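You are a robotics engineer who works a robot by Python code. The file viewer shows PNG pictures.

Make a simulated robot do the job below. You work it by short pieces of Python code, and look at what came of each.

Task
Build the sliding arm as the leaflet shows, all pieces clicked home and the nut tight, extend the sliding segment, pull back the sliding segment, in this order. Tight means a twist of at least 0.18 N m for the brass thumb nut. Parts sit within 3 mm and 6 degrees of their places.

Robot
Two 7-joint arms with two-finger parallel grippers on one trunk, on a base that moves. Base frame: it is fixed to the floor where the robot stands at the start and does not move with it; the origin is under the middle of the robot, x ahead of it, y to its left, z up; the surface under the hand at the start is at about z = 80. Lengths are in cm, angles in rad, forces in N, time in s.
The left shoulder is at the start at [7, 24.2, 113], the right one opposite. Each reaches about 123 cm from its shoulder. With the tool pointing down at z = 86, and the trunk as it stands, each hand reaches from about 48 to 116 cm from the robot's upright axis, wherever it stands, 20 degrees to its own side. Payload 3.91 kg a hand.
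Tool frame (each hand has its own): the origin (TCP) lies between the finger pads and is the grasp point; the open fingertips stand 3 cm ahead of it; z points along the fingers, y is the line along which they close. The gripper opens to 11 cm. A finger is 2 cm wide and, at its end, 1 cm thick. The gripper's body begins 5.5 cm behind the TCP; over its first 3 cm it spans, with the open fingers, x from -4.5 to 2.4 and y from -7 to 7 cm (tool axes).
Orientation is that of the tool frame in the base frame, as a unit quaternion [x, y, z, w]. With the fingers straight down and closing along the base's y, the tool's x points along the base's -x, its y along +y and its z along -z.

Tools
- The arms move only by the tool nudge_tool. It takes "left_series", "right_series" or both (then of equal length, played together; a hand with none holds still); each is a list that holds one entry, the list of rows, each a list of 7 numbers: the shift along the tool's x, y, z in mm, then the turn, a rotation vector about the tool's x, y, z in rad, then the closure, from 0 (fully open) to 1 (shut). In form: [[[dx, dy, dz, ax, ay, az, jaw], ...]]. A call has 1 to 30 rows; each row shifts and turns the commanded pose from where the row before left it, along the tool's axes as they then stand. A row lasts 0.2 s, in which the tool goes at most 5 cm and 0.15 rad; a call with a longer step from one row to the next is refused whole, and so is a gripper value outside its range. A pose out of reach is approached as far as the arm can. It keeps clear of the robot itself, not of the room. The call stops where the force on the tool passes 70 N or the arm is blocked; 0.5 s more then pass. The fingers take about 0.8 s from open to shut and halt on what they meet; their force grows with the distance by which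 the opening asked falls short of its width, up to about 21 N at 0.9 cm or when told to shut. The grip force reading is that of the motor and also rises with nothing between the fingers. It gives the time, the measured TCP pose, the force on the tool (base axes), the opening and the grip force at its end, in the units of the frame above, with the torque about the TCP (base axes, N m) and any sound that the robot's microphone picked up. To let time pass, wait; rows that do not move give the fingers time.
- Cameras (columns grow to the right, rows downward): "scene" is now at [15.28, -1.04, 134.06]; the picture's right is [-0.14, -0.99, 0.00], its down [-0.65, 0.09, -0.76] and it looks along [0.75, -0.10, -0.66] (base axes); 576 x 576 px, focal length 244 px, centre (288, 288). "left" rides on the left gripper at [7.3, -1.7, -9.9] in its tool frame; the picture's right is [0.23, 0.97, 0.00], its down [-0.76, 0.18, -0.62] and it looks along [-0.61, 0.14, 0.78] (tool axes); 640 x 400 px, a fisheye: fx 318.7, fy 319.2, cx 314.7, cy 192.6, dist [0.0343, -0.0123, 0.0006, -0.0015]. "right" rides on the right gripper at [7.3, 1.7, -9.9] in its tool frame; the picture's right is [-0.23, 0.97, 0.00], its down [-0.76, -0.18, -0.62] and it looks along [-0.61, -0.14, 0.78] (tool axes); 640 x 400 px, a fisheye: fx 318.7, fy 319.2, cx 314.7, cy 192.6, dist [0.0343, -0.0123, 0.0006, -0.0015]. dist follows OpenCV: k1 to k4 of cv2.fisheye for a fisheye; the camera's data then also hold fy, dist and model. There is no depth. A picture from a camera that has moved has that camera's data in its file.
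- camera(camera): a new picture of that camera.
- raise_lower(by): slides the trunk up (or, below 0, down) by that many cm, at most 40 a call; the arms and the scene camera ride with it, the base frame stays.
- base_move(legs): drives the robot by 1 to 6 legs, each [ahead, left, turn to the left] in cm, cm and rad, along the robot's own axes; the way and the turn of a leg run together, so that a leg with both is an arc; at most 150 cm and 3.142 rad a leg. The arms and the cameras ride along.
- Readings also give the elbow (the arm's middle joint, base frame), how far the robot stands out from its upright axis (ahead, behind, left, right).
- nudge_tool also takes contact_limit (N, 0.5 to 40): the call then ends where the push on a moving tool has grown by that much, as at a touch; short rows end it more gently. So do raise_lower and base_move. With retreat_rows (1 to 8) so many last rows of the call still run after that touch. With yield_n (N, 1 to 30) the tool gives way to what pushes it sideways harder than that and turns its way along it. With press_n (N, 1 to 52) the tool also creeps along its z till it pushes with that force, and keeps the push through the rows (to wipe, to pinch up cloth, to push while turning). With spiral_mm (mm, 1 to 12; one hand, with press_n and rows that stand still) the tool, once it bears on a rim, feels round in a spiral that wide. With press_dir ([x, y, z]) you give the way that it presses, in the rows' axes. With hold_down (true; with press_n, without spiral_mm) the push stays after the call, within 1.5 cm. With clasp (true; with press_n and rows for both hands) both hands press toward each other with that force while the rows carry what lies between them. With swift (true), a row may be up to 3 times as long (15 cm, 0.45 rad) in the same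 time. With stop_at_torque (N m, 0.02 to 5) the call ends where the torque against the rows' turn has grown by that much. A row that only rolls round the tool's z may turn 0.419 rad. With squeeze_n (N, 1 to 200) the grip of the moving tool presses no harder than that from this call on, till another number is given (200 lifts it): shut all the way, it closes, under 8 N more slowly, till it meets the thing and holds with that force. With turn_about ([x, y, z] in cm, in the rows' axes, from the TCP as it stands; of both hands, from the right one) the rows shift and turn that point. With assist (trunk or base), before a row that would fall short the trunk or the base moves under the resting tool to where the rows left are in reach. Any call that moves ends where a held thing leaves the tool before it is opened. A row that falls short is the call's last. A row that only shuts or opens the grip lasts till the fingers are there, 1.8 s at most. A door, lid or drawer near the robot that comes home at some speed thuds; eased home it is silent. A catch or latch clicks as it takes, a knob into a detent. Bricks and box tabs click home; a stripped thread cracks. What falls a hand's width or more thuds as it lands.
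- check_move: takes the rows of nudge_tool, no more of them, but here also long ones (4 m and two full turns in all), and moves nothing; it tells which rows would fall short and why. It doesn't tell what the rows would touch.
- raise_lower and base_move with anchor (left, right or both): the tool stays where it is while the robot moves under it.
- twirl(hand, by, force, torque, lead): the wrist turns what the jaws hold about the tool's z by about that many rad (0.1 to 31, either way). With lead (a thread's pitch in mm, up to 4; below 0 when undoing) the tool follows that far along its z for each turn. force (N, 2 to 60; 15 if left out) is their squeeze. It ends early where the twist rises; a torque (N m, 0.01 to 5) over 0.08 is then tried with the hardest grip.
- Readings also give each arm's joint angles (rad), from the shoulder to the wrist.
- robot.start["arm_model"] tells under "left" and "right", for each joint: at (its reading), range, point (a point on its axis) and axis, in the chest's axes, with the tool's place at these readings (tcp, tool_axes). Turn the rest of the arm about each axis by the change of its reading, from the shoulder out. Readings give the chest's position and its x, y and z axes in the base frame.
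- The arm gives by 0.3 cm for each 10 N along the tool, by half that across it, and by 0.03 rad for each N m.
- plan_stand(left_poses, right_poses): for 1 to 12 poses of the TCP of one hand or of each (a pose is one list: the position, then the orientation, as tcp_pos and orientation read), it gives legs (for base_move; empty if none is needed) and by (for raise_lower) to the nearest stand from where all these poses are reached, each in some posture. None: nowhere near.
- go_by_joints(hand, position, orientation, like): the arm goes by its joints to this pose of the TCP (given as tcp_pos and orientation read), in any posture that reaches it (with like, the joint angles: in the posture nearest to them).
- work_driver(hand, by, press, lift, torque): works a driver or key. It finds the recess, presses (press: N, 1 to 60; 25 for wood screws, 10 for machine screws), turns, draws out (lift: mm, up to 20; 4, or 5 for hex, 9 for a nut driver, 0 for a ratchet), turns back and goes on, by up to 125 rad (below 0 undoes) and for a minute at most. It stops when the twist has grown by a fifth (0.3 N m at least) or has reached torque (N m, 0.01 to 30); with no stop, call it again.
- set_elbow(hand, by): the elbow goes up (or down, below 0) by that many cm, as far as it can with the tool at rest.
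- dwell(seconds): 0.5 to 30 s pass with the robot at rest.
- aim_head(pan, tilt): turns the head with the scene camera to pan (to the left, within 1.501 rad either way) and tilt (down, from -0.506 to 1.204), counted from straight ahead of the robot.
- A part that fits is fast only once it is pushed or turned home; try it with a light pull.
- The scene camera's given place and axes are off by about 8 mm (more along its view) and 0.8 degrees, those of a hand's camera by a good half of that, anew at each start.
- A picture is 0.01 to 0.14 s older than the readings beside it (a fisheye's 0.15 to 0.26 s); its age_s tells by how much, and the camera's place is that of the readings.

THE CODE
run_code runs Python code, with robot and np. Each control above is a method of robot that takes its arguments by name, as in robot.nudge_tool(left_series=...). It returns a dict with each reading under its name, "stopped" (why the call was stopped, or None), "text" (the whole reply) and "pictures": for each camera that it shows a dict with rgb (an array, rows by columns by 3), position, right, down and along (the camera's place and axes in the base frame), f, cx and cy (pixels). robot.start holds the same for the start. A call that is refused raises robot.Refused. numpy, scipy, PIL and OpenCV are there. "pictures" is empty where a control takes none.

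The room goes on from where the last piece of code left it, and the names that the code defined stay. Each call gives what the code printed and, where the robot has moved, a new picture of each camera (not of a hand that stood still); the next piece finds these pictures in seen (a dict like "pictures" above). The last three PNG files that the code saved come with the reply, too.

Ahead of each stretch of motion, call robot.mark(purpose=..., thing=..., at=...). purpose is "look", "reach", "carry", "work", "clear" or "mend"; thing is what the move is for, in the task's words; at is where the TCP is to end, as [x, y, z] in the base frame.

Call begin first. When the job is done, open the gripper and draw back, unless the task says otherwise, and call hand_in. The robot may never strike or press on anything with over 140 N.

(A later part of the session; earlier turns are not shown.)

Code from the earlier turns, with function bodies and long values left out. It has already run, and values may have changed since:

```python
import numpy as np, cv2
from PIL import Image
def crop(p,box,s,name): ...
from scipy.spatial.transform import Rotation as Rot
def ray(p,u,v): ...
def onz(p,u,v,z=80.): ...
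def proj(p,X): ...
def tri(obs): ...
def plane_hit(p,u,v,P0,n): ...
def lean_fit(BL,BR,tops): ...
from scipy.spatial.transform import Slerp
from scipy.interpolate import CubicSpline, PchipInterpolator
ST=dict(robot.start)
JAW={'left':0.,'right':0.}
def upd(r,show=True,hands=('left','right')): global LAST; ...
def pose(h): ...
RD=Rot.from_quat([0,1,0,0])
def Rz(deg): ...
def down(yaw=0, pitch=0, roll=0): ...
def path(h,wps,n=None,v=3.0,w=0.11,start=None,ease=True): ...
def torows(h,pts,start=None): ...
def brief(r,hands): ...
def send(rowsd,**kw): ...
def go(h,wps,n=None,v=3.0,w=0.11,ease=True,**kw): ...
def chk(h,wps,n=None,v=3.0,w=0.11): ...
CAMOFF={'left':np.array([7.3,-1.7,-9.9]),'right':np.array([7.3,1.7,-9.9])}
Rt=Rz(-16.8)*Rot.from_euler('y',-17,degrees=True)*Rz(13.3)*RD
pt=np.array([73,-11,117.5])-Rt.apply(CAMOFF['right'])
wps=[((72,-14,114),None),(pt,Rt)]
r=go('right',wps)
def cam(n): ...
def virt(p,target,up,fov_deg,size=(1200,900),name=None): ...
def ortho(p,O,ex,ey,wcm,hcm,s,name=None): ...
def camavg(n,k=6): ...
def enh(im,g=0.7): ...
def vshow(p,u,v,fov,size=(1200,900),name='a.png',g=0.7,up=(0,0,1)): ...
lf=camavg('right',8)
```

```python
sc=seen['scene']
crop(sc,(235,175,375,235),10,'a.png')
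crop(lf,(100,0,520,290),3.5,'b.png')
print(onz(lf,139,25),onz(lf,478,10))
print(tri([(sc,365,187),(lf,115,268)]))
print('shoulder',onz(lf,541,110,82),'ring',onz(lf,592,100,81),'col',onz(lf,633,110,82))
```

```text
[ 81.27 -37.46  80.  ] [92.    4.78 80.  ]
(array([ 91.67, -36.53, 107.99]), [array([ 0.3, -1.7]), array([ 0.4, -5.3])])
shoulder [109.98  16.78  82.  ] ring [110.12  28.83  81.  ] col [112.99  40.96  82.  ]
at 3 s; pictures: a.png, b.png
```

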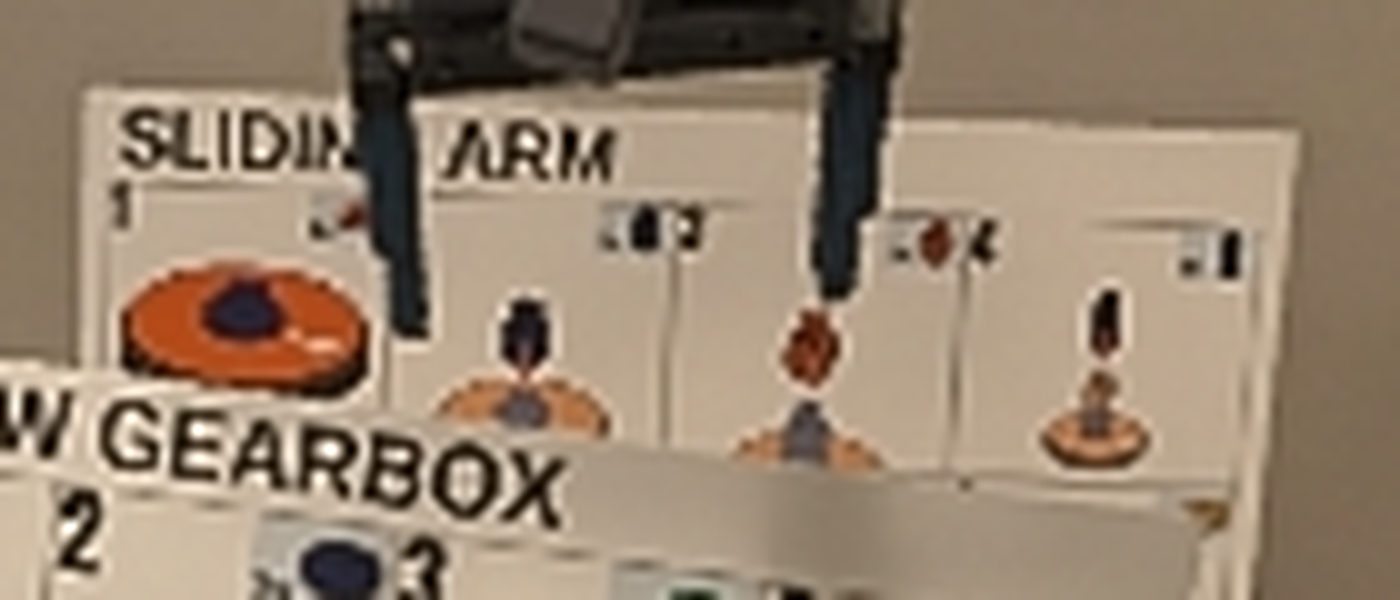

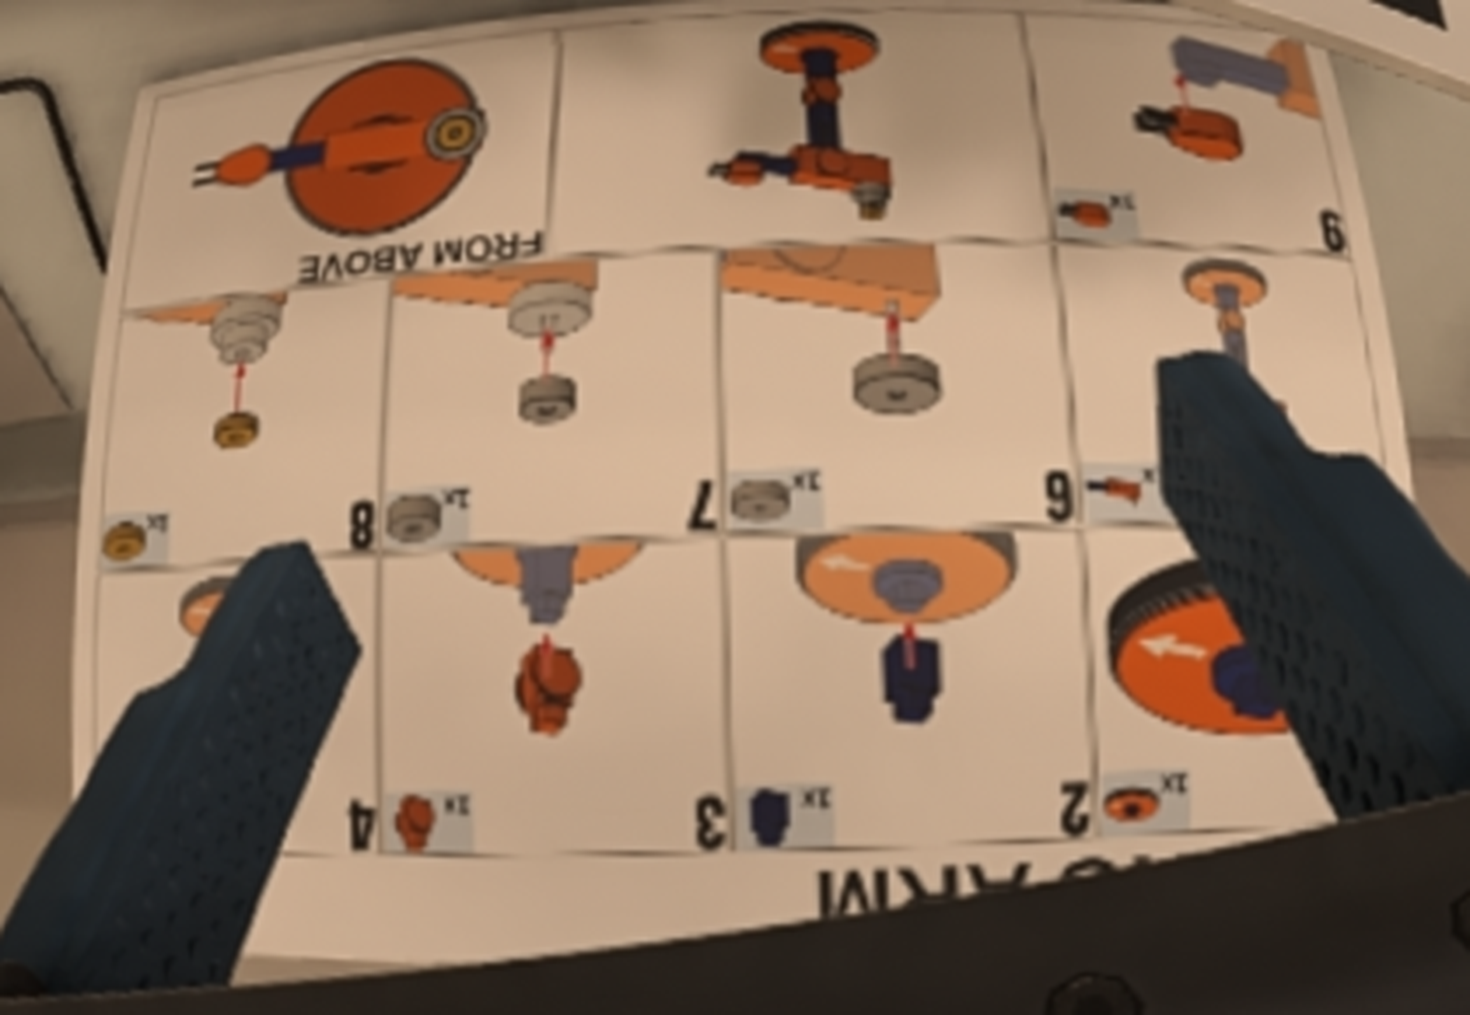

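```python
BR=onz(lf,139,26);BL=onz(lf,478,10)
e=(BR-BL)/np.linalg.norm(BR-BL);nh=np.array([-e[1],e[0],0]);print(e,nh)
for lean in (10,15,20,25,30):
    upv=np.cos(np.radians(lean))*np.array([0,0,1])+np.sin(np.radians(lean))*nh
    n=np.cross(e,upv)
    out=[]
    for (u,v) in [(139,26),(122,242),(208,85),(209,242),(306,72),(308,242),(401,70),(413,238),(478,10),(500,135),(170,274)]:
        X=plane_hit(lf,u,v,BL,n);out.append(((X-BL)@e,(X-BL)@upv))
    print(lean,np.round(out,1).tolist())
```

```text
[-0.24 -0.97  0.  ] [ 0.97 -0.24  0.  ]
10 [[43.6, -0.0], [36.2, 28.4], [30.9, 13.0], [28.5, 28.3], [21.5, 12.3], [21.3, 28.3], [12.5, 12.1], [14.0, 28.3], [-0.0, -0.0], [4.5, 19.5], [31.4, 30.7]]
15 [[43.6, -0.0], [38.0, 27.9], [31.5, 12.0], [29.5, 27.7], [21.6, 11.3], [21.5, 27.7], [12.2, 11.2], [13.3, 27.7], [0.0, 0.0], [3.3, 18.5], [32.8, 30.4]]
20 [[43.6, 0.0], [39.8, 27.6], [31.9, 11.2], [30.4, 27.4], [21.7, 10.5], [21.6, 27.4], [11.9, 10.4], [12.6, 27.4], [0.0, 0.0], [2.2, 17.7], [34.2, 30.3]]
25 [[43.6, -0.0], [41.6, 27.4], [32.4, 10.6], [31.3, 27.2], [21.7, 10.0], [21.8, 27.3], [11.6, 9.8], [12.0, 27.2], [-0.0, -0.0], [1.3, 17.1], [35.6, 30.5]]
30 [[43.6, -0.0], [43.3, 27.5], [32.7, 10.2], [32.2, 27.3], [21.8, 9.5], [21.9, 27.4], [11.4, 9.4], [11.3, 27.3], [-0.0, -0.0], [0.3, 16.6], [37.0, 30.9]]
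at 3 s; pictures: none, as the robot has not moved
```

```python
upv=np.cos(np.radians(27))*np.array([0,0,1])+np.sin(np.radians(27))*nh
LEAF=(BL,e,upv)
s1=camavg('scene',10)
vshow(s1,505,335,16,(1300,1100),'a.png',g=0.6)
vshow(s1,110,262,34,(1500,900),'b.png',g=0.7)
```

```text
at 3 s; pictures: a.png, b.png
```

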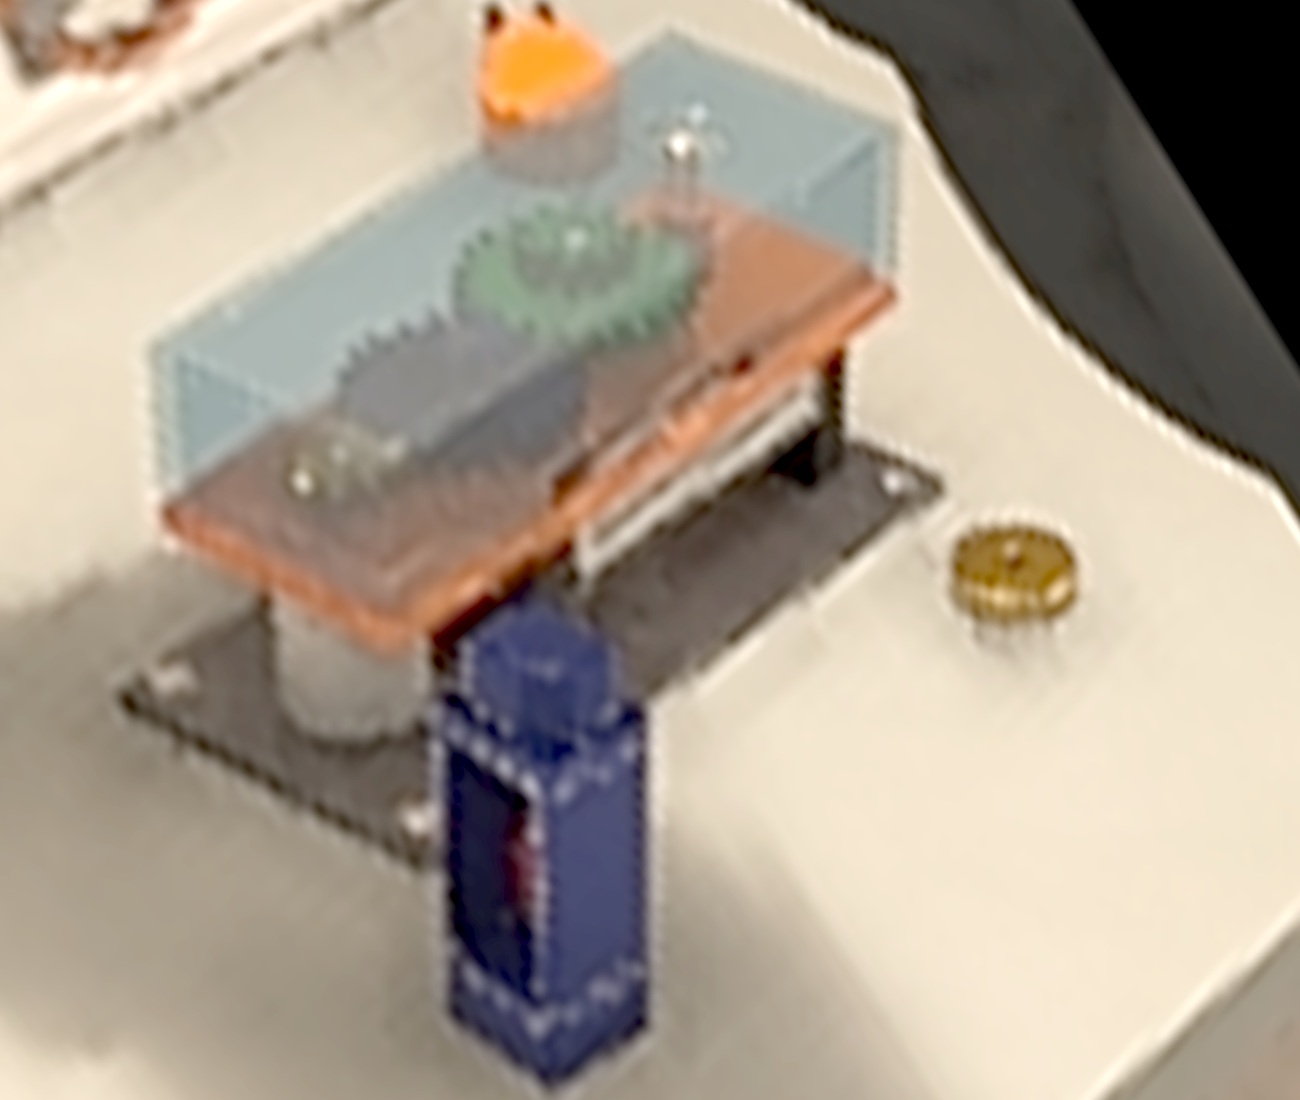

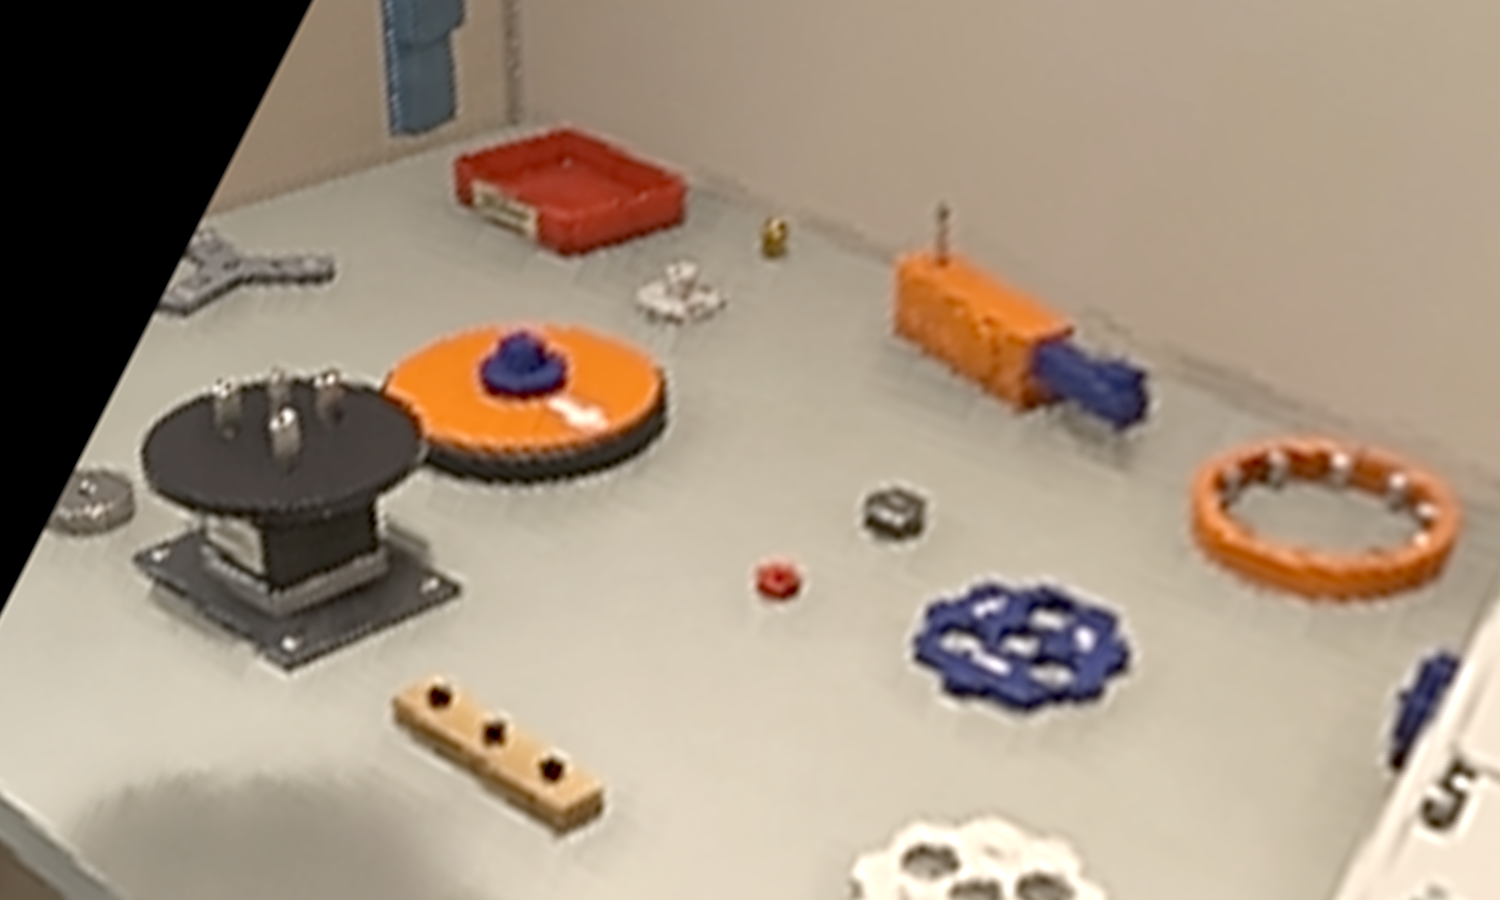

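```python
Rt=Rz(-12)*Rot.from_euler('y',-32,degrees=True)*Rz(13.3)*RD
pt=np.array([76.5,-28.5,111])-Rt.apply(CAMOFF['right'])
nl=np.cross(e,upv)
for q in ([0,6.5,3],[0,-6.5,3],[-1,6.5,3],[-1,-6.5,3],[-4.5,7,-5.5],[-4.5,-7,-5.5]):
    X=Rt.apply(q)+pt;print(X,(X-BL)@nl)
robot.mark(purpose="look",thing="leaflet, step 4",at=[float(x) for x in pt])
r=go('right',[(pt,Rt)])
lf2=camavg('right',8)
P4=BL+36.5*e+23*upv
u,v=proj(lf2,P4);print(u,v)
vshow(lf2,u,v,36,(1100,1100),'a.png',g=0.6)
u,v=proj(lf2,BL+26*e+5*upv);vshow(lf2,u,v,50,(1500,900),'b.png',g=0.6)
```

```text
[ 89.48 -24.77 103.24] 6.3297895168237055
[ 89.33 -37.67 104.82] 4.384754983631988
[ 90.34 -24.71 103.76] 5.836429317111338
[ 90.19 -37.62 105.34] 3.891394783919634
[ 88.93 -23.09 112.71] 11.467793072482463
[ 88.77 -36.99 114.41] 9.373140498276015
t=5.4 stopped=None
 right: pos [87.63, -30.67, 106.99] q [-0.013, 0.962, -0.061, 0.266] F [0.1, 0.5, -0.1] T [-0.02, -0.02, -0.01] gap 11.02 gf 0.0
  | right joints allow a turn about the tool's z of: [5.76, -0.698]
297.66299344818253 124.32166082629507
at 5 s; pictures: scene, right, a.png, b.png
```

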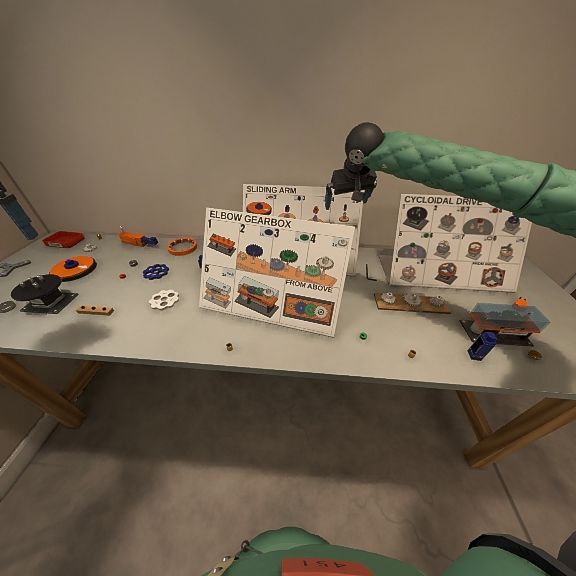

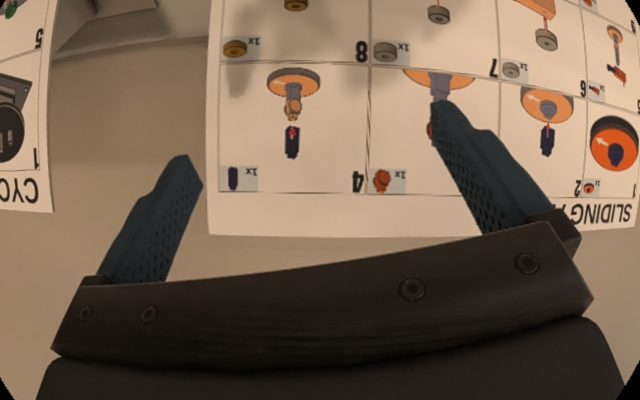

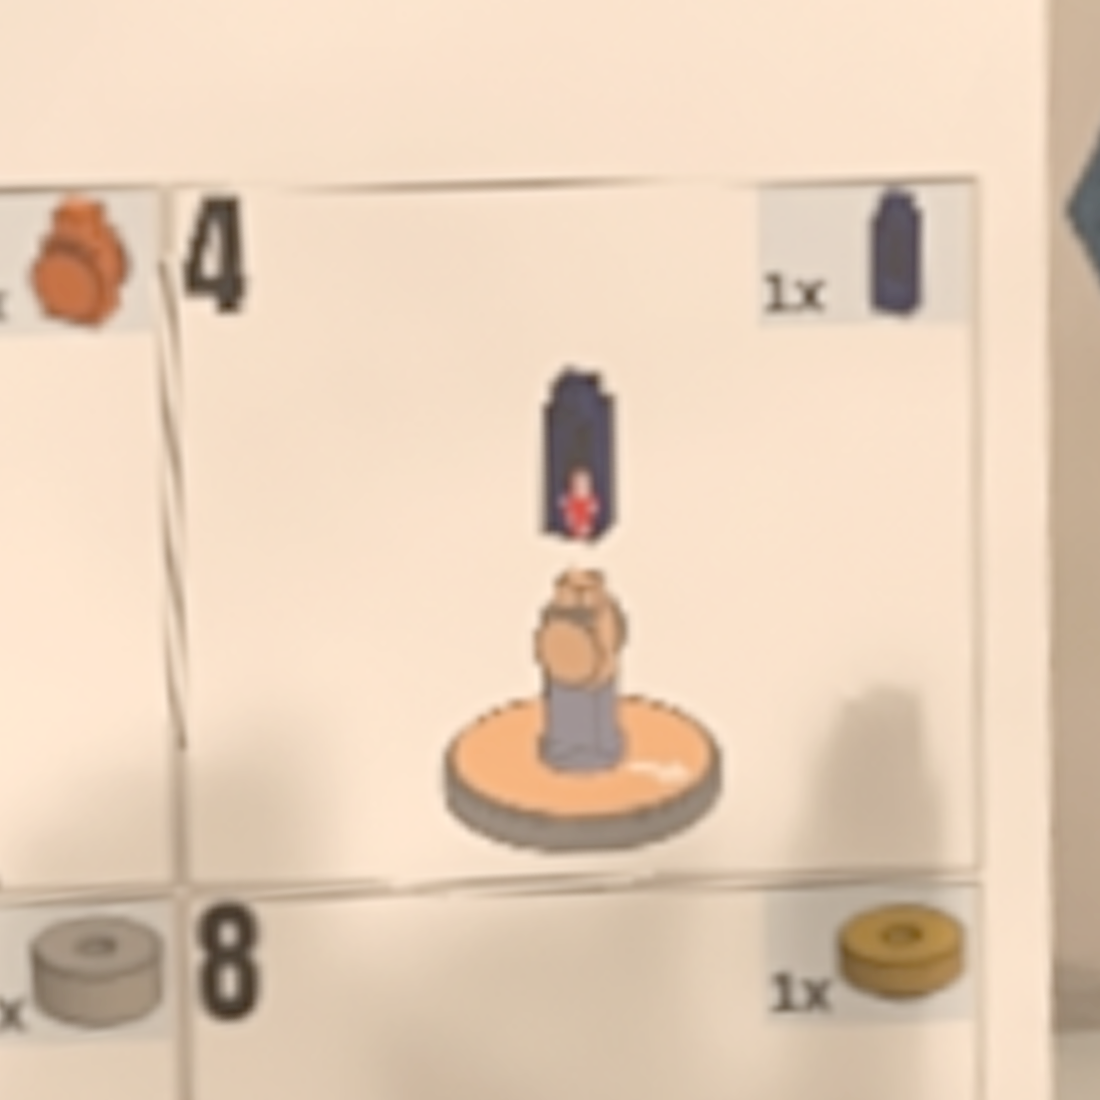

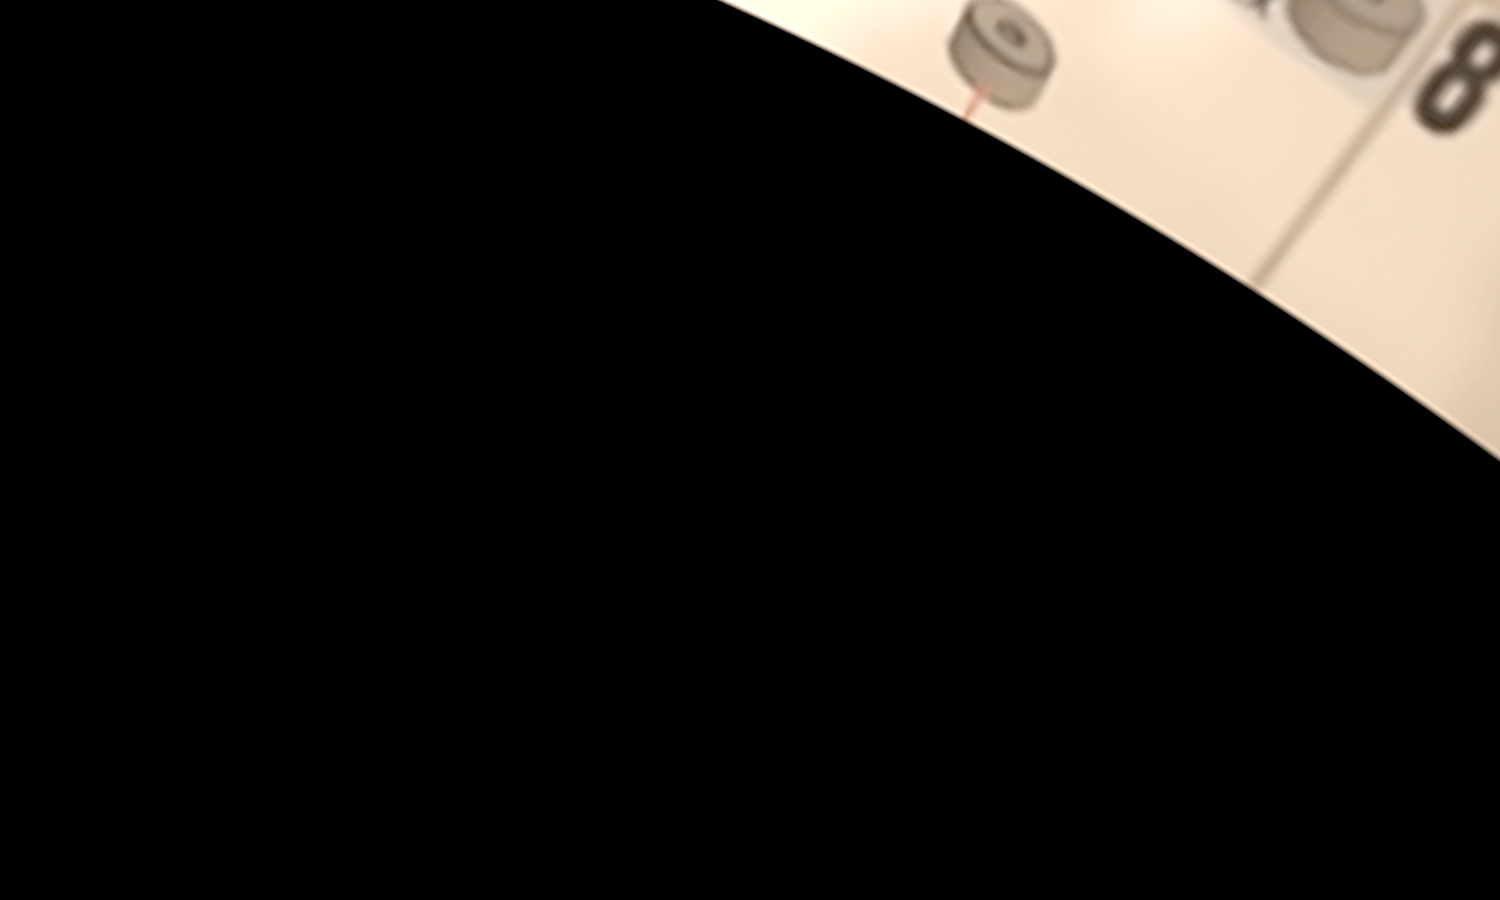

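```python
q=virt(lf2,np.array(lf2['position'])+ray(lf2,268,150),(0,0,1),20,(1000,900))
Image.fromarray(np.clip(q['rgb'].astype(float)*4,0,255).astype(np.uint8)).save('a.png')
vshow(lf2,585,135,26,(1400,900),'b.png',g=0.5)
vshow(lf2,612,60,18,(900,1000),'c.png',g=0.6)
```

```text
at 5 s; pictures: a.png, b.png, c.png
```

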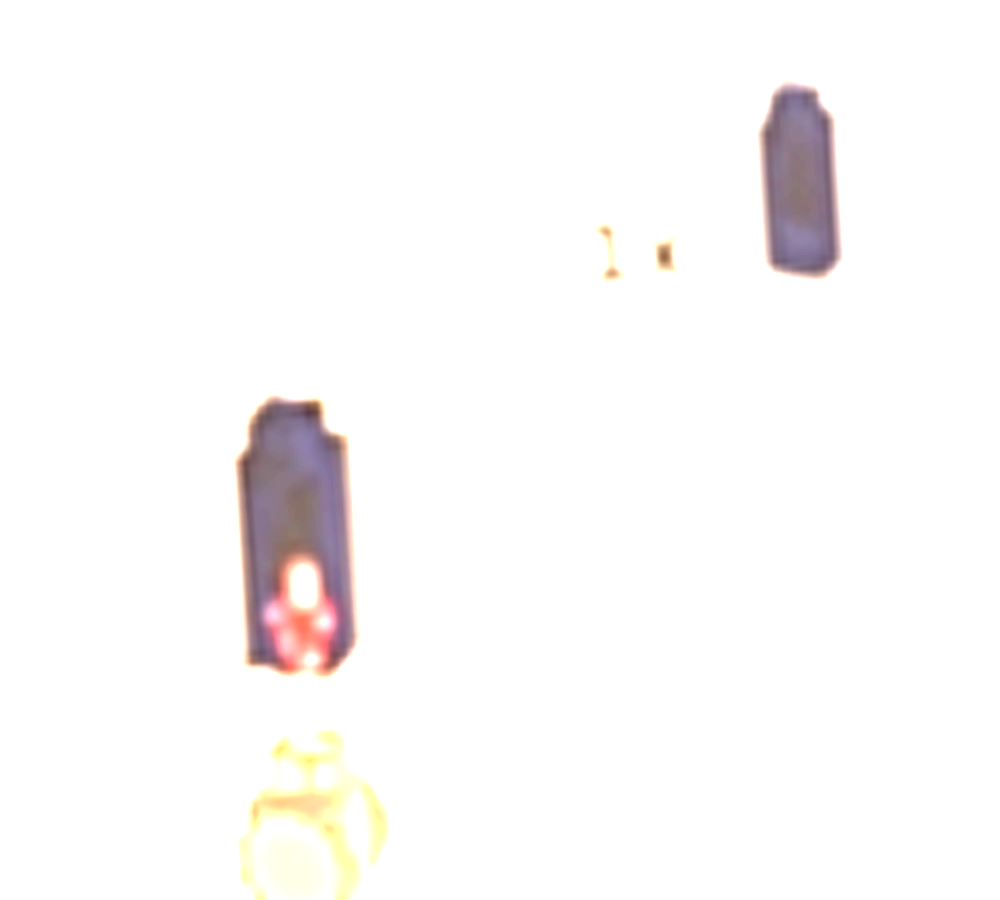

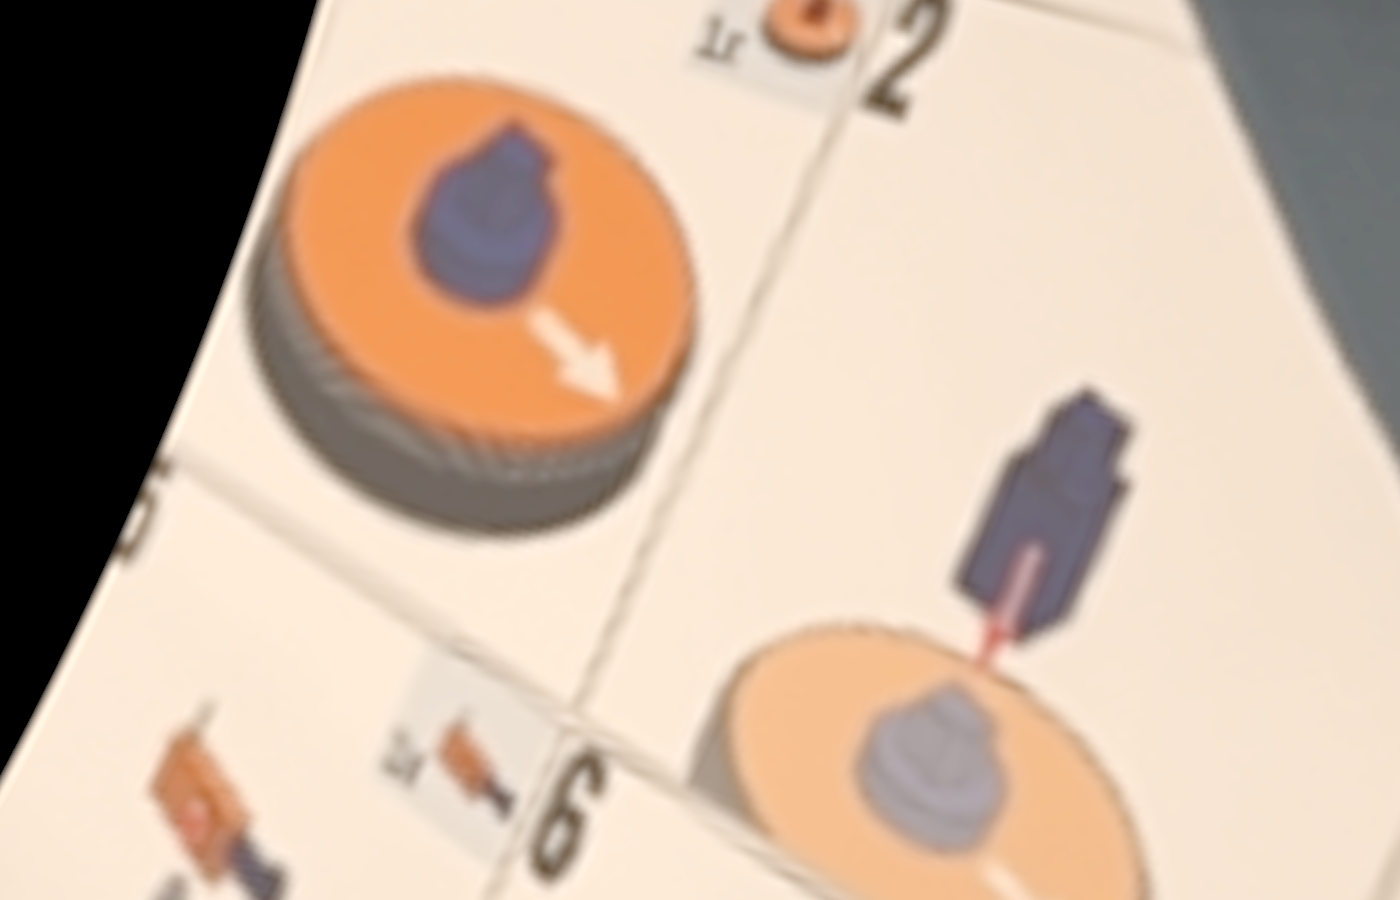

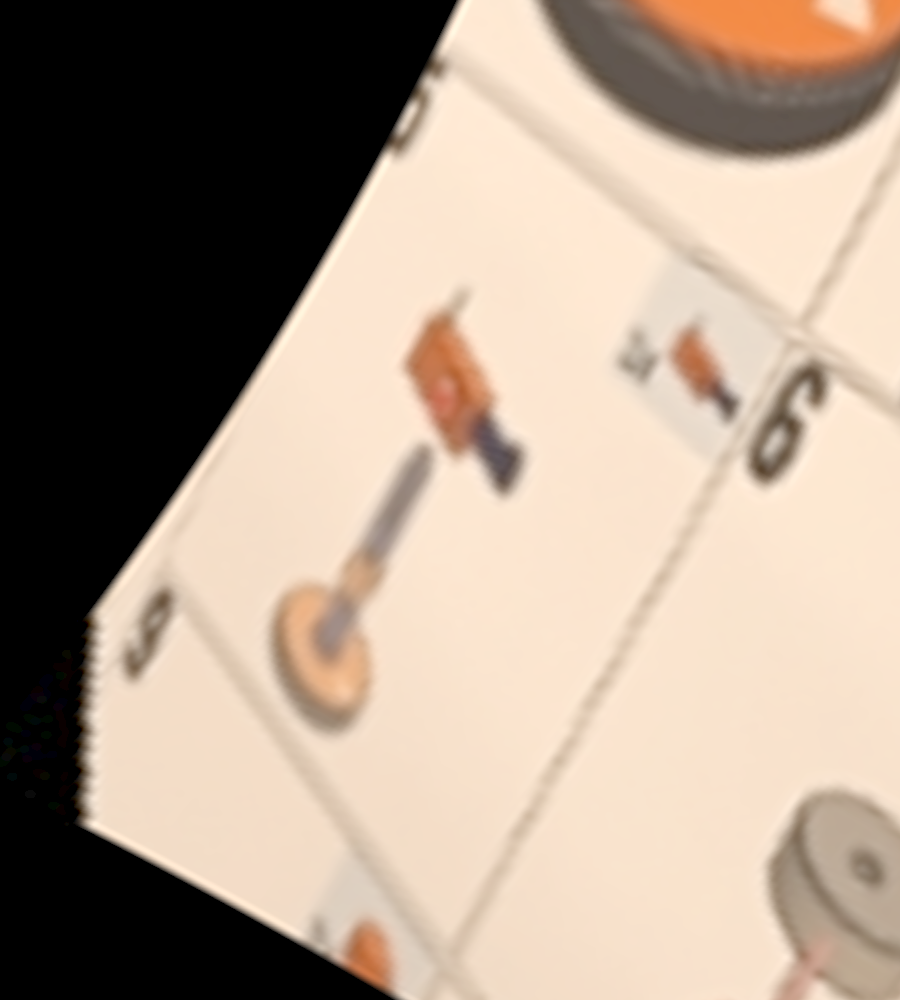

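```python
th=np.radians(-12.3)
def T(p): p=np.array(p);return np.array([p[0]*np.cos(th)+p[1]*np.sin(th),-p[0]*np.sin(th)+p[1]*np.cos(th),p[2]])
def Ti(p): p=np.array(p,float);return np.array([p[0]*np.cos(th)-p[1]*np.sin(th),p[0]*np.sin(th)+p[1]*np.cos(th),p[2]])
L=camavg('left',8)
for n,(u,v,z) in dict(corner=(577,171,80),edge1=(340,0,80),edge2=(462,72,80),ledge=(500,250,80),skirt1=(455,63,0),skirt2=(497,0,0),hub=(364,243,84.5),tip=(337,231,82.5),tail=(352,236,82.5),wL=(455,168,81),wS=(256,220,81.5),col=(115,177,84),motor=(395,178,87)).items():
    X=onz(L,u,v,z);print(n,X,T(X))
s2=camavg('scene',6)
for n,(u,v,z) in dict(skirtA=(56,422,0),skirtB=(0,492,0),legL=(78,427,0),legR=(473,467,0),tb=(50,231,80),tube=(476,360,80),nut=(536,354,81),grip=(521,302,82.5)).items():
    X=onz(s2,u,v,z);print(n,X,T(X))
vshow(L,364,238,22,(1000,1000),'a.png',g=0.6,up=(1,0,0))
crop(s2,(0,130,576,576),2.5,'b.png')
```

```text
corner [ 75.29 105.71  80.  ] [ 51.04 119.32  80.  ]
edge1 [62.32 50.96 80.  ] [50.04 63.07 80.  ]
edge2 [66.67 70.44 80.  ] [50.13 83.03 80.  ]
ledge [ 99.65 100.21  80.  ] [ 76.01 119.13  80.  ]
skirt1 [ 76.65 109.4    0.  ] [ 51.59 123.22   0.  ]
skirt2 [ 45.35 116.69   0.  ] [ 19.45 123.68   0.  ]
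hub [98.65 65.21 84.5 ] [82.49 84.73 84.5 ]
tip [98.7  60.32 82.5 ] [83.58 79.96 82.5 ]
tail [99.34 63.36 82.5 ] [83.56 83.07 82.5 ]
wL [81.78 76.3  81.  ] [63.65 91.97 81.  ]
wS [100.36  45.79  81.5 ] [88.3  66.11 81.5 ]
col [94.36 20.5  84.  ] [87.83 40.13 84.  ]
motor [82.46 64.02 87.  ] [66.93 80.11 87.  ]
skirtA [ 80.45 109.87   0.  ] [ 55.2  124.49   0.  ]
skirtB [ 53.31 117.5    0.  ] [ 27.06 126.16   0.  ]
legL [76.37 97.5   0.  ] [ 53.85 111.53   0.  ]
legR [ 33.9  -89.11   0.  ] [ 52.1  -79.84   0.  ]
tb [131.83  93.88  80.  ] [108.8  119.81  80.  ]
tube [ 43.23 -53.3   80.  ] [ 53.59 -42.87  80.  ]
nut [ 42.23 -68.76  81.  ] [ 55.91 -58.19  81.  ]
grip [ 58.44 -78.88  82.5 ] [ 73.9  -64.62  82.5 ]
at 5 s; pictures: a.png, b.png
```

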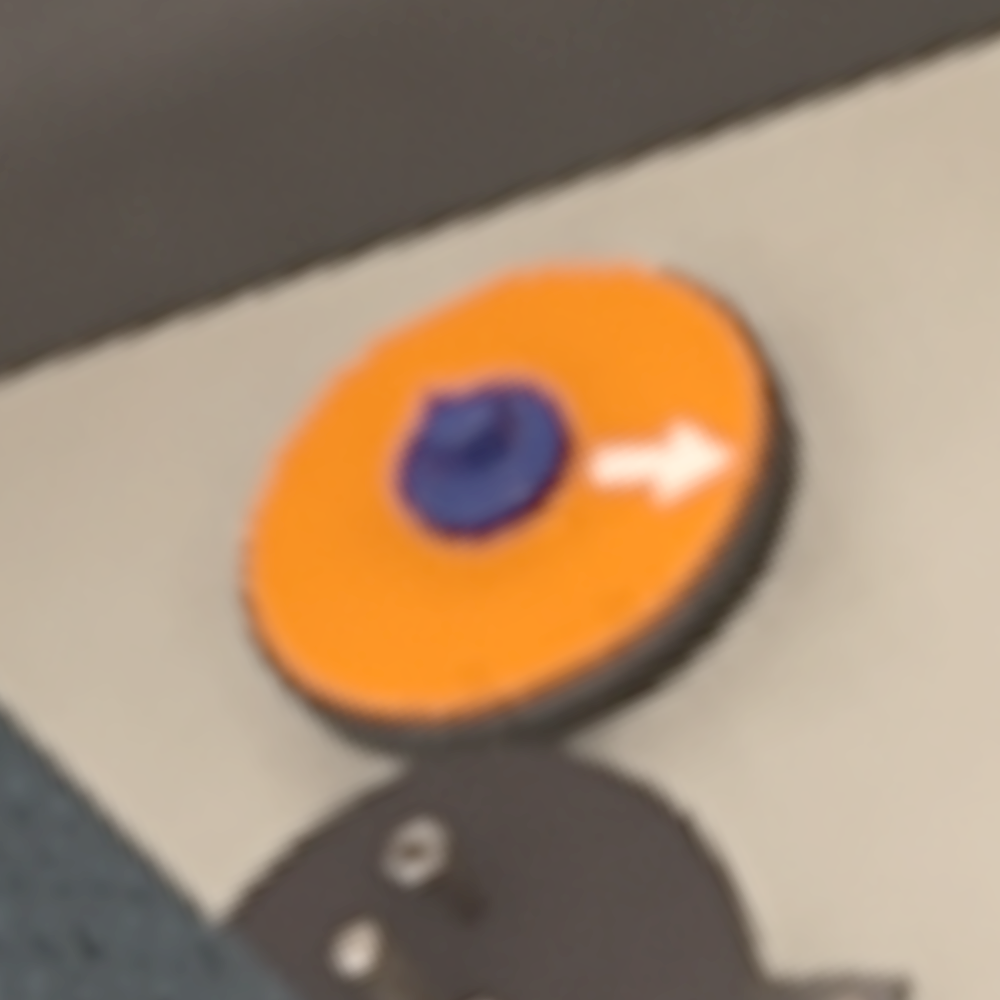

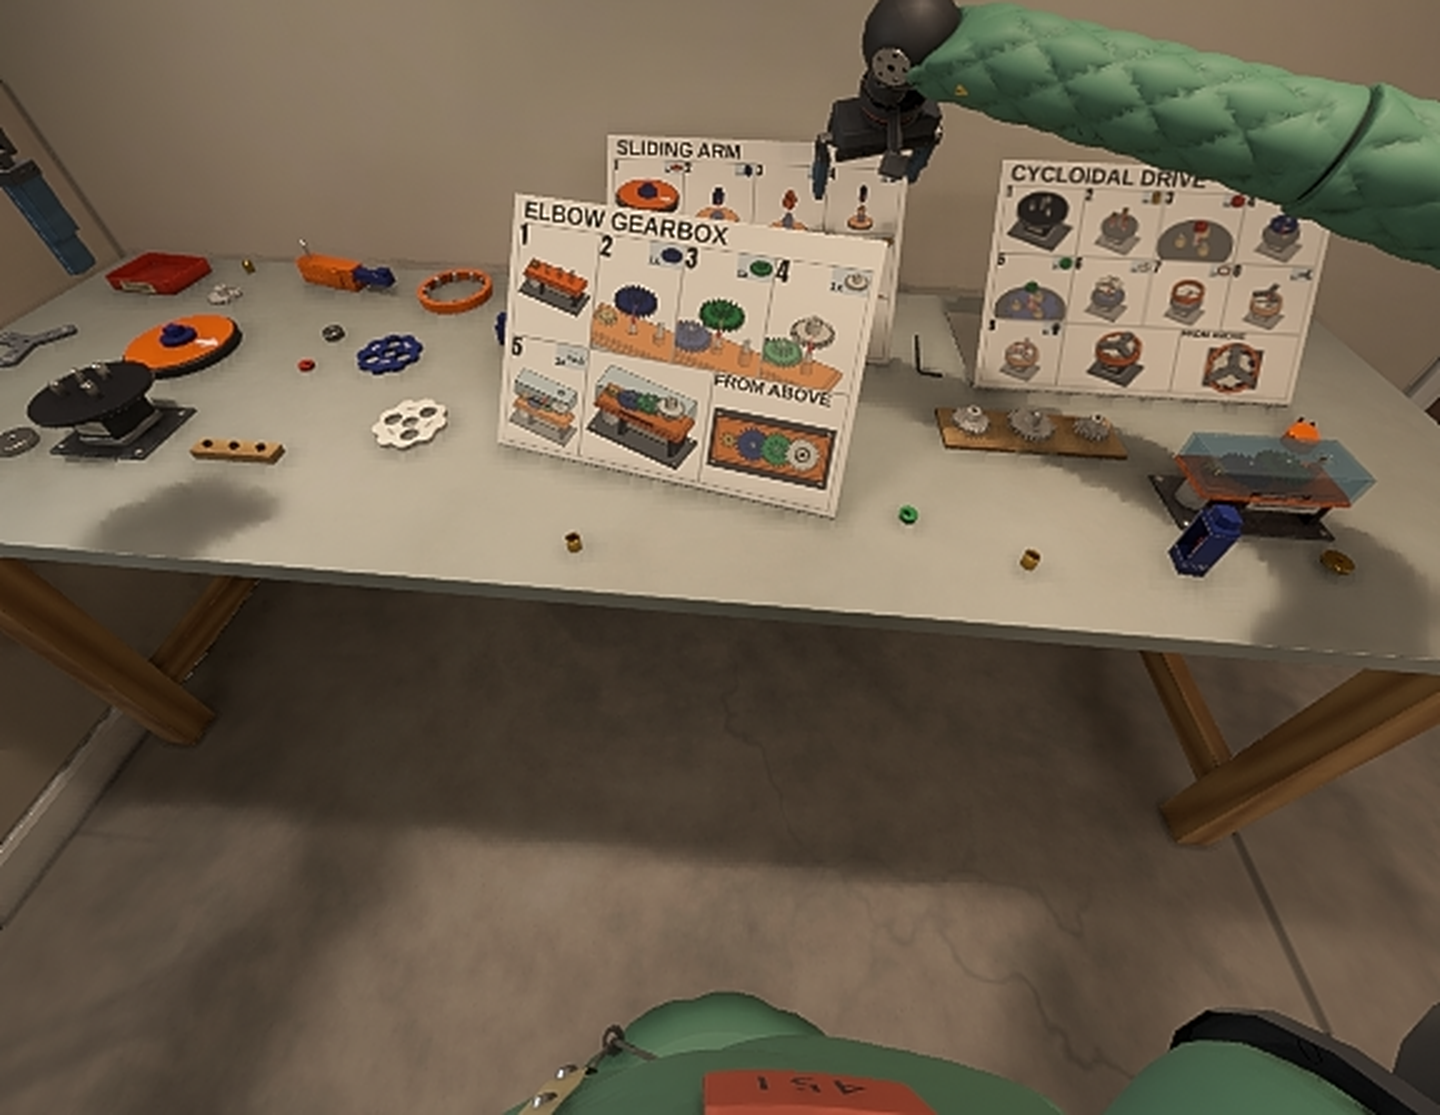

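```python
q=virt(s1,np.array(s1['position'])+ray(s1,505,335),(0,0,1),16,(1300,1100))
A,B,C=[onz(q,*x) for x in [(447,1020),(552,1092),(653,1028)]]
print(A,B,C,(A+C)/2,np.linalg.norm(A-B),np.linalg.norm(C-B),np.degrees(np.arctan2(*(A-B)[1::-1])),np.degrees(np.arctan2(*(C-B)[1::-1])))
def height(q,u,v,X):
    d=ray(q,u,v);o=q['position'];t=((X-o)[:2]@d[:2])/(d[:2]@d[:2]);return o+d*t
print(height(q,548,770,B),height(q,540,650,(A+C)/2))
print(ST['right_joint angles'],ST['right_elbow'],ST['chest position'])
```

```text
[ 46.2  -52.95  80.  ] [ 43.7  -52.18  80.  ] [ 42.91 -54.42  80.  ] [ 44.55 -53.68  80.  ] 2.6149197834032996 2.375721990610358 -17.214313431543584 -109.46366294472898
[ 43.68 -52.19  87.08] [ 44.6  -53.66  88.21]
[1.662, 0.913, -1.492, 1.791, -1.981, 1.442, -2.283] [42.77, -65.15, 116.58] [0.92, 0.08, 113.18]
at 5 s; pictures: none, as the robot has not moved
```

```python
def jaw(gap): return float(np.clip(1-gap/11.02,0,1))
R0=pose('right')[1];R1=down(-109)
def mid(Ra,Rb,s): return Slerp([0,1],Rot.concatenate([Ra,Rb]))(s)
wps=[((77,-35,112),mid(R0,R1,0.22),0.1),((58,-44,110),mid(R0,R1,0.62),jaw(8)),((46,-52,100),R1,jaw(6))]
c=chk('right',wps,v=3.5,w=0.12)
if 'every row is in reach' in c['text']:
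    robot.mark(purpose="reach",thing="long blue segment",at=[46,-52,100])
    r=go('right',wps,v=3.5,w=0.12)
    t1=camavg('right',6)
    crop(enh(t1['rgb']),(0,0,640,300),2.5,'a.png')
```

```text
19 every row is in reach
t=10.2 stopped=None
 right: pos [46.17, -52.17, 99.64] q [0.815, 0.579, 0.003, 0.002] F [-0.3, -0.9, 0.2] T [0.0, -0.02, 0.01] gap 6.0 gf 0.2
  | right joints allow a turn about the tool's z of: [3.491, -2.269]
at 10 s; pictures: scene, right, a.png
```

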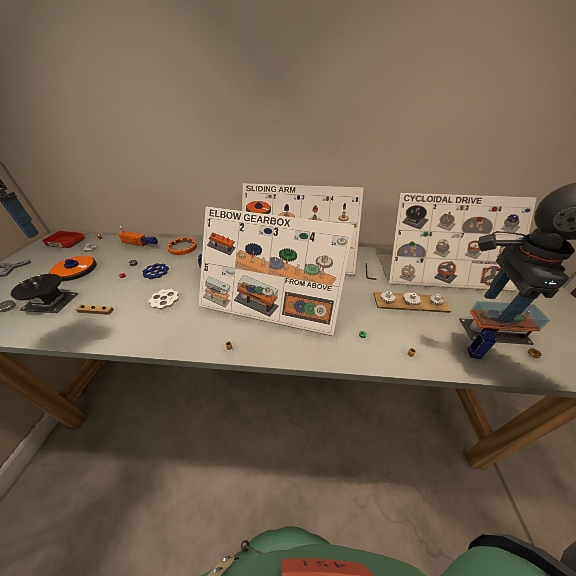

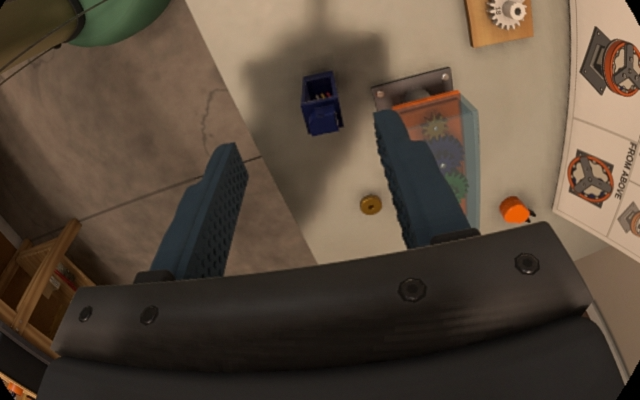

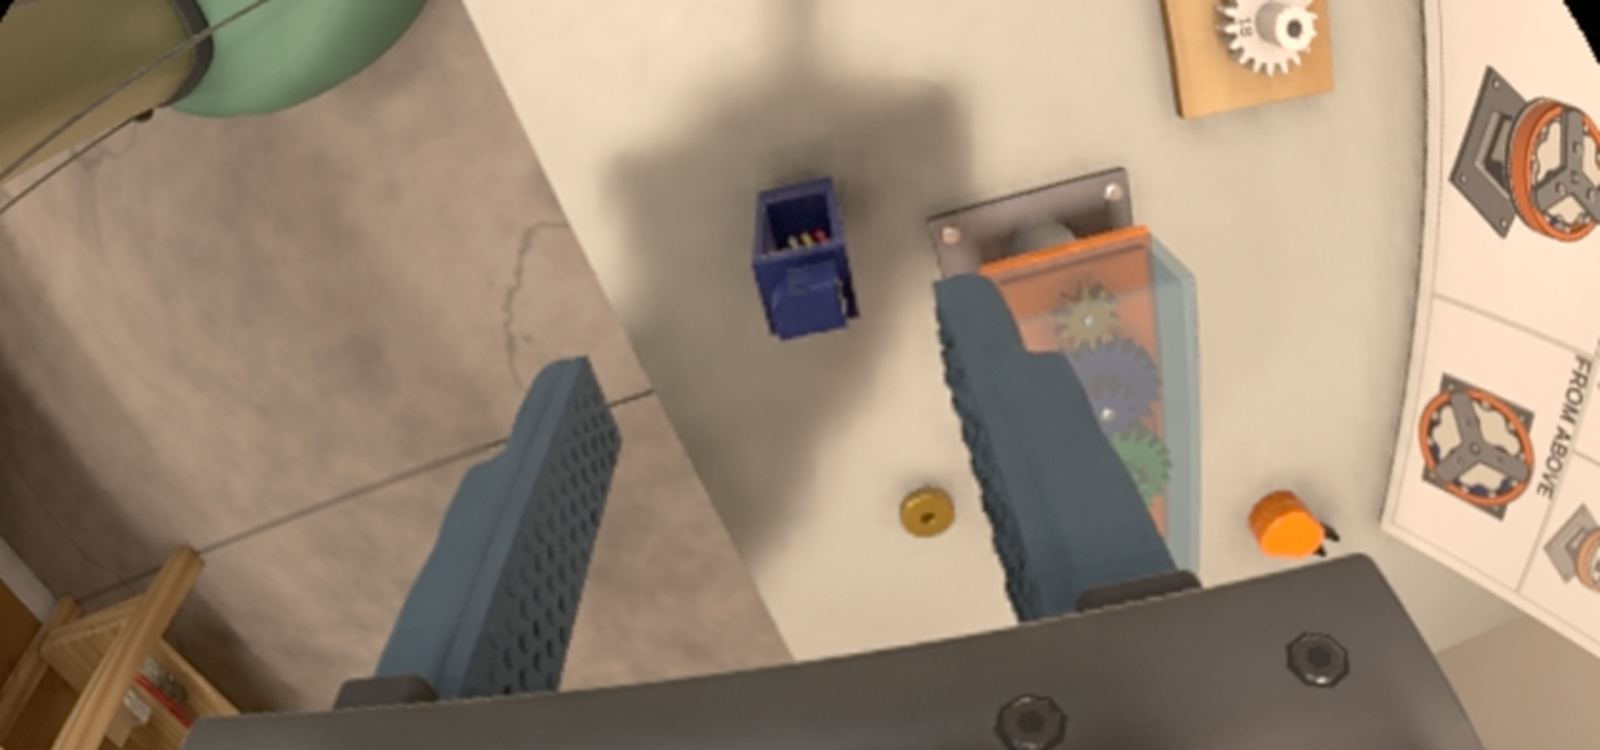

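```python
def cz(p,u,v,half,name='a.png',s=None,g=0.6,pts=None,gain=None):
    """plain zoom with pixel grid labels"""
    hw,hh=(half,half) if np.isscalar(half) else half
    s=s or int(1100/(2*max(hw,hh)))
    u0,v0=int(round(u-hw)),int(round(v-hh))
    M=np.array([[s,0,(0.5-u0)*s-0.5],[0,s,(0.5-v0)*s-0.5]],float)
    im=cv2.warpAffine(p['rgb'],M,(int(2*hw*s),int(2*hh*s)),flags=cv2.INTER_CUBIC)
    im=enh(im,g) if gain is None else (np.clip(im/255*gain,0,1)**g*255).astype(np.uint8)
    im=np.ascontiguousarray(im)
    st=10 if max(hw,hh)<=70 else 20
    for x in range((u0//st+1)*st,u0+int(2*hw),st):
        X=int((x-u0+0.5)*s);cv2.line(im,(X,0),(X,14),(0,255,0),1);cv2.putText(im,str(x),(X-16,28),0,0.5,(0,255,0),1)
        for y in range((v0//st+1)*st,v0+int(2*hh),st):
            cv2.circle(im,(X,int((y-v0+0.5)*s)),1,(0,255,0),-1)
    for y in range((v0//st+1)*st,v0+int(2*hh),st):
        Y=int((y-v0+0.5)*s);cv2.line(im,(0,Y),(14,Y),(0,255,0),1);cv2.putText(im,str(y),(16,Y+5),0,0.5,(0,255,0),1)
    if pts is not None:
        for poly in pts:
            uv=(np.atleast_2d(poly)-[u0,v0]+0.5)*s
            if len(uv)==1: cv2.drawMarker(im,tuple(int(x) for x in uv[0]),(0,255,255),0,14,1)
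            else: cv2.polylines(im,[np.round(uv*16).astype(np.int32)],False,(0,255,255),1,cv2.LINE_AA,4)
    Image.fromarray(im).save(name)
cz(t1,322,103,40,'a.png',g=0.5)
cz(t1,516,210,25,'b.png')
cz(t1,371,205,20,'c.png')
print(t1['position'])
```

```text
[ 50.11 -45.85 109.53]
at 10 s; pictures: a.png, b.png, c.png
```

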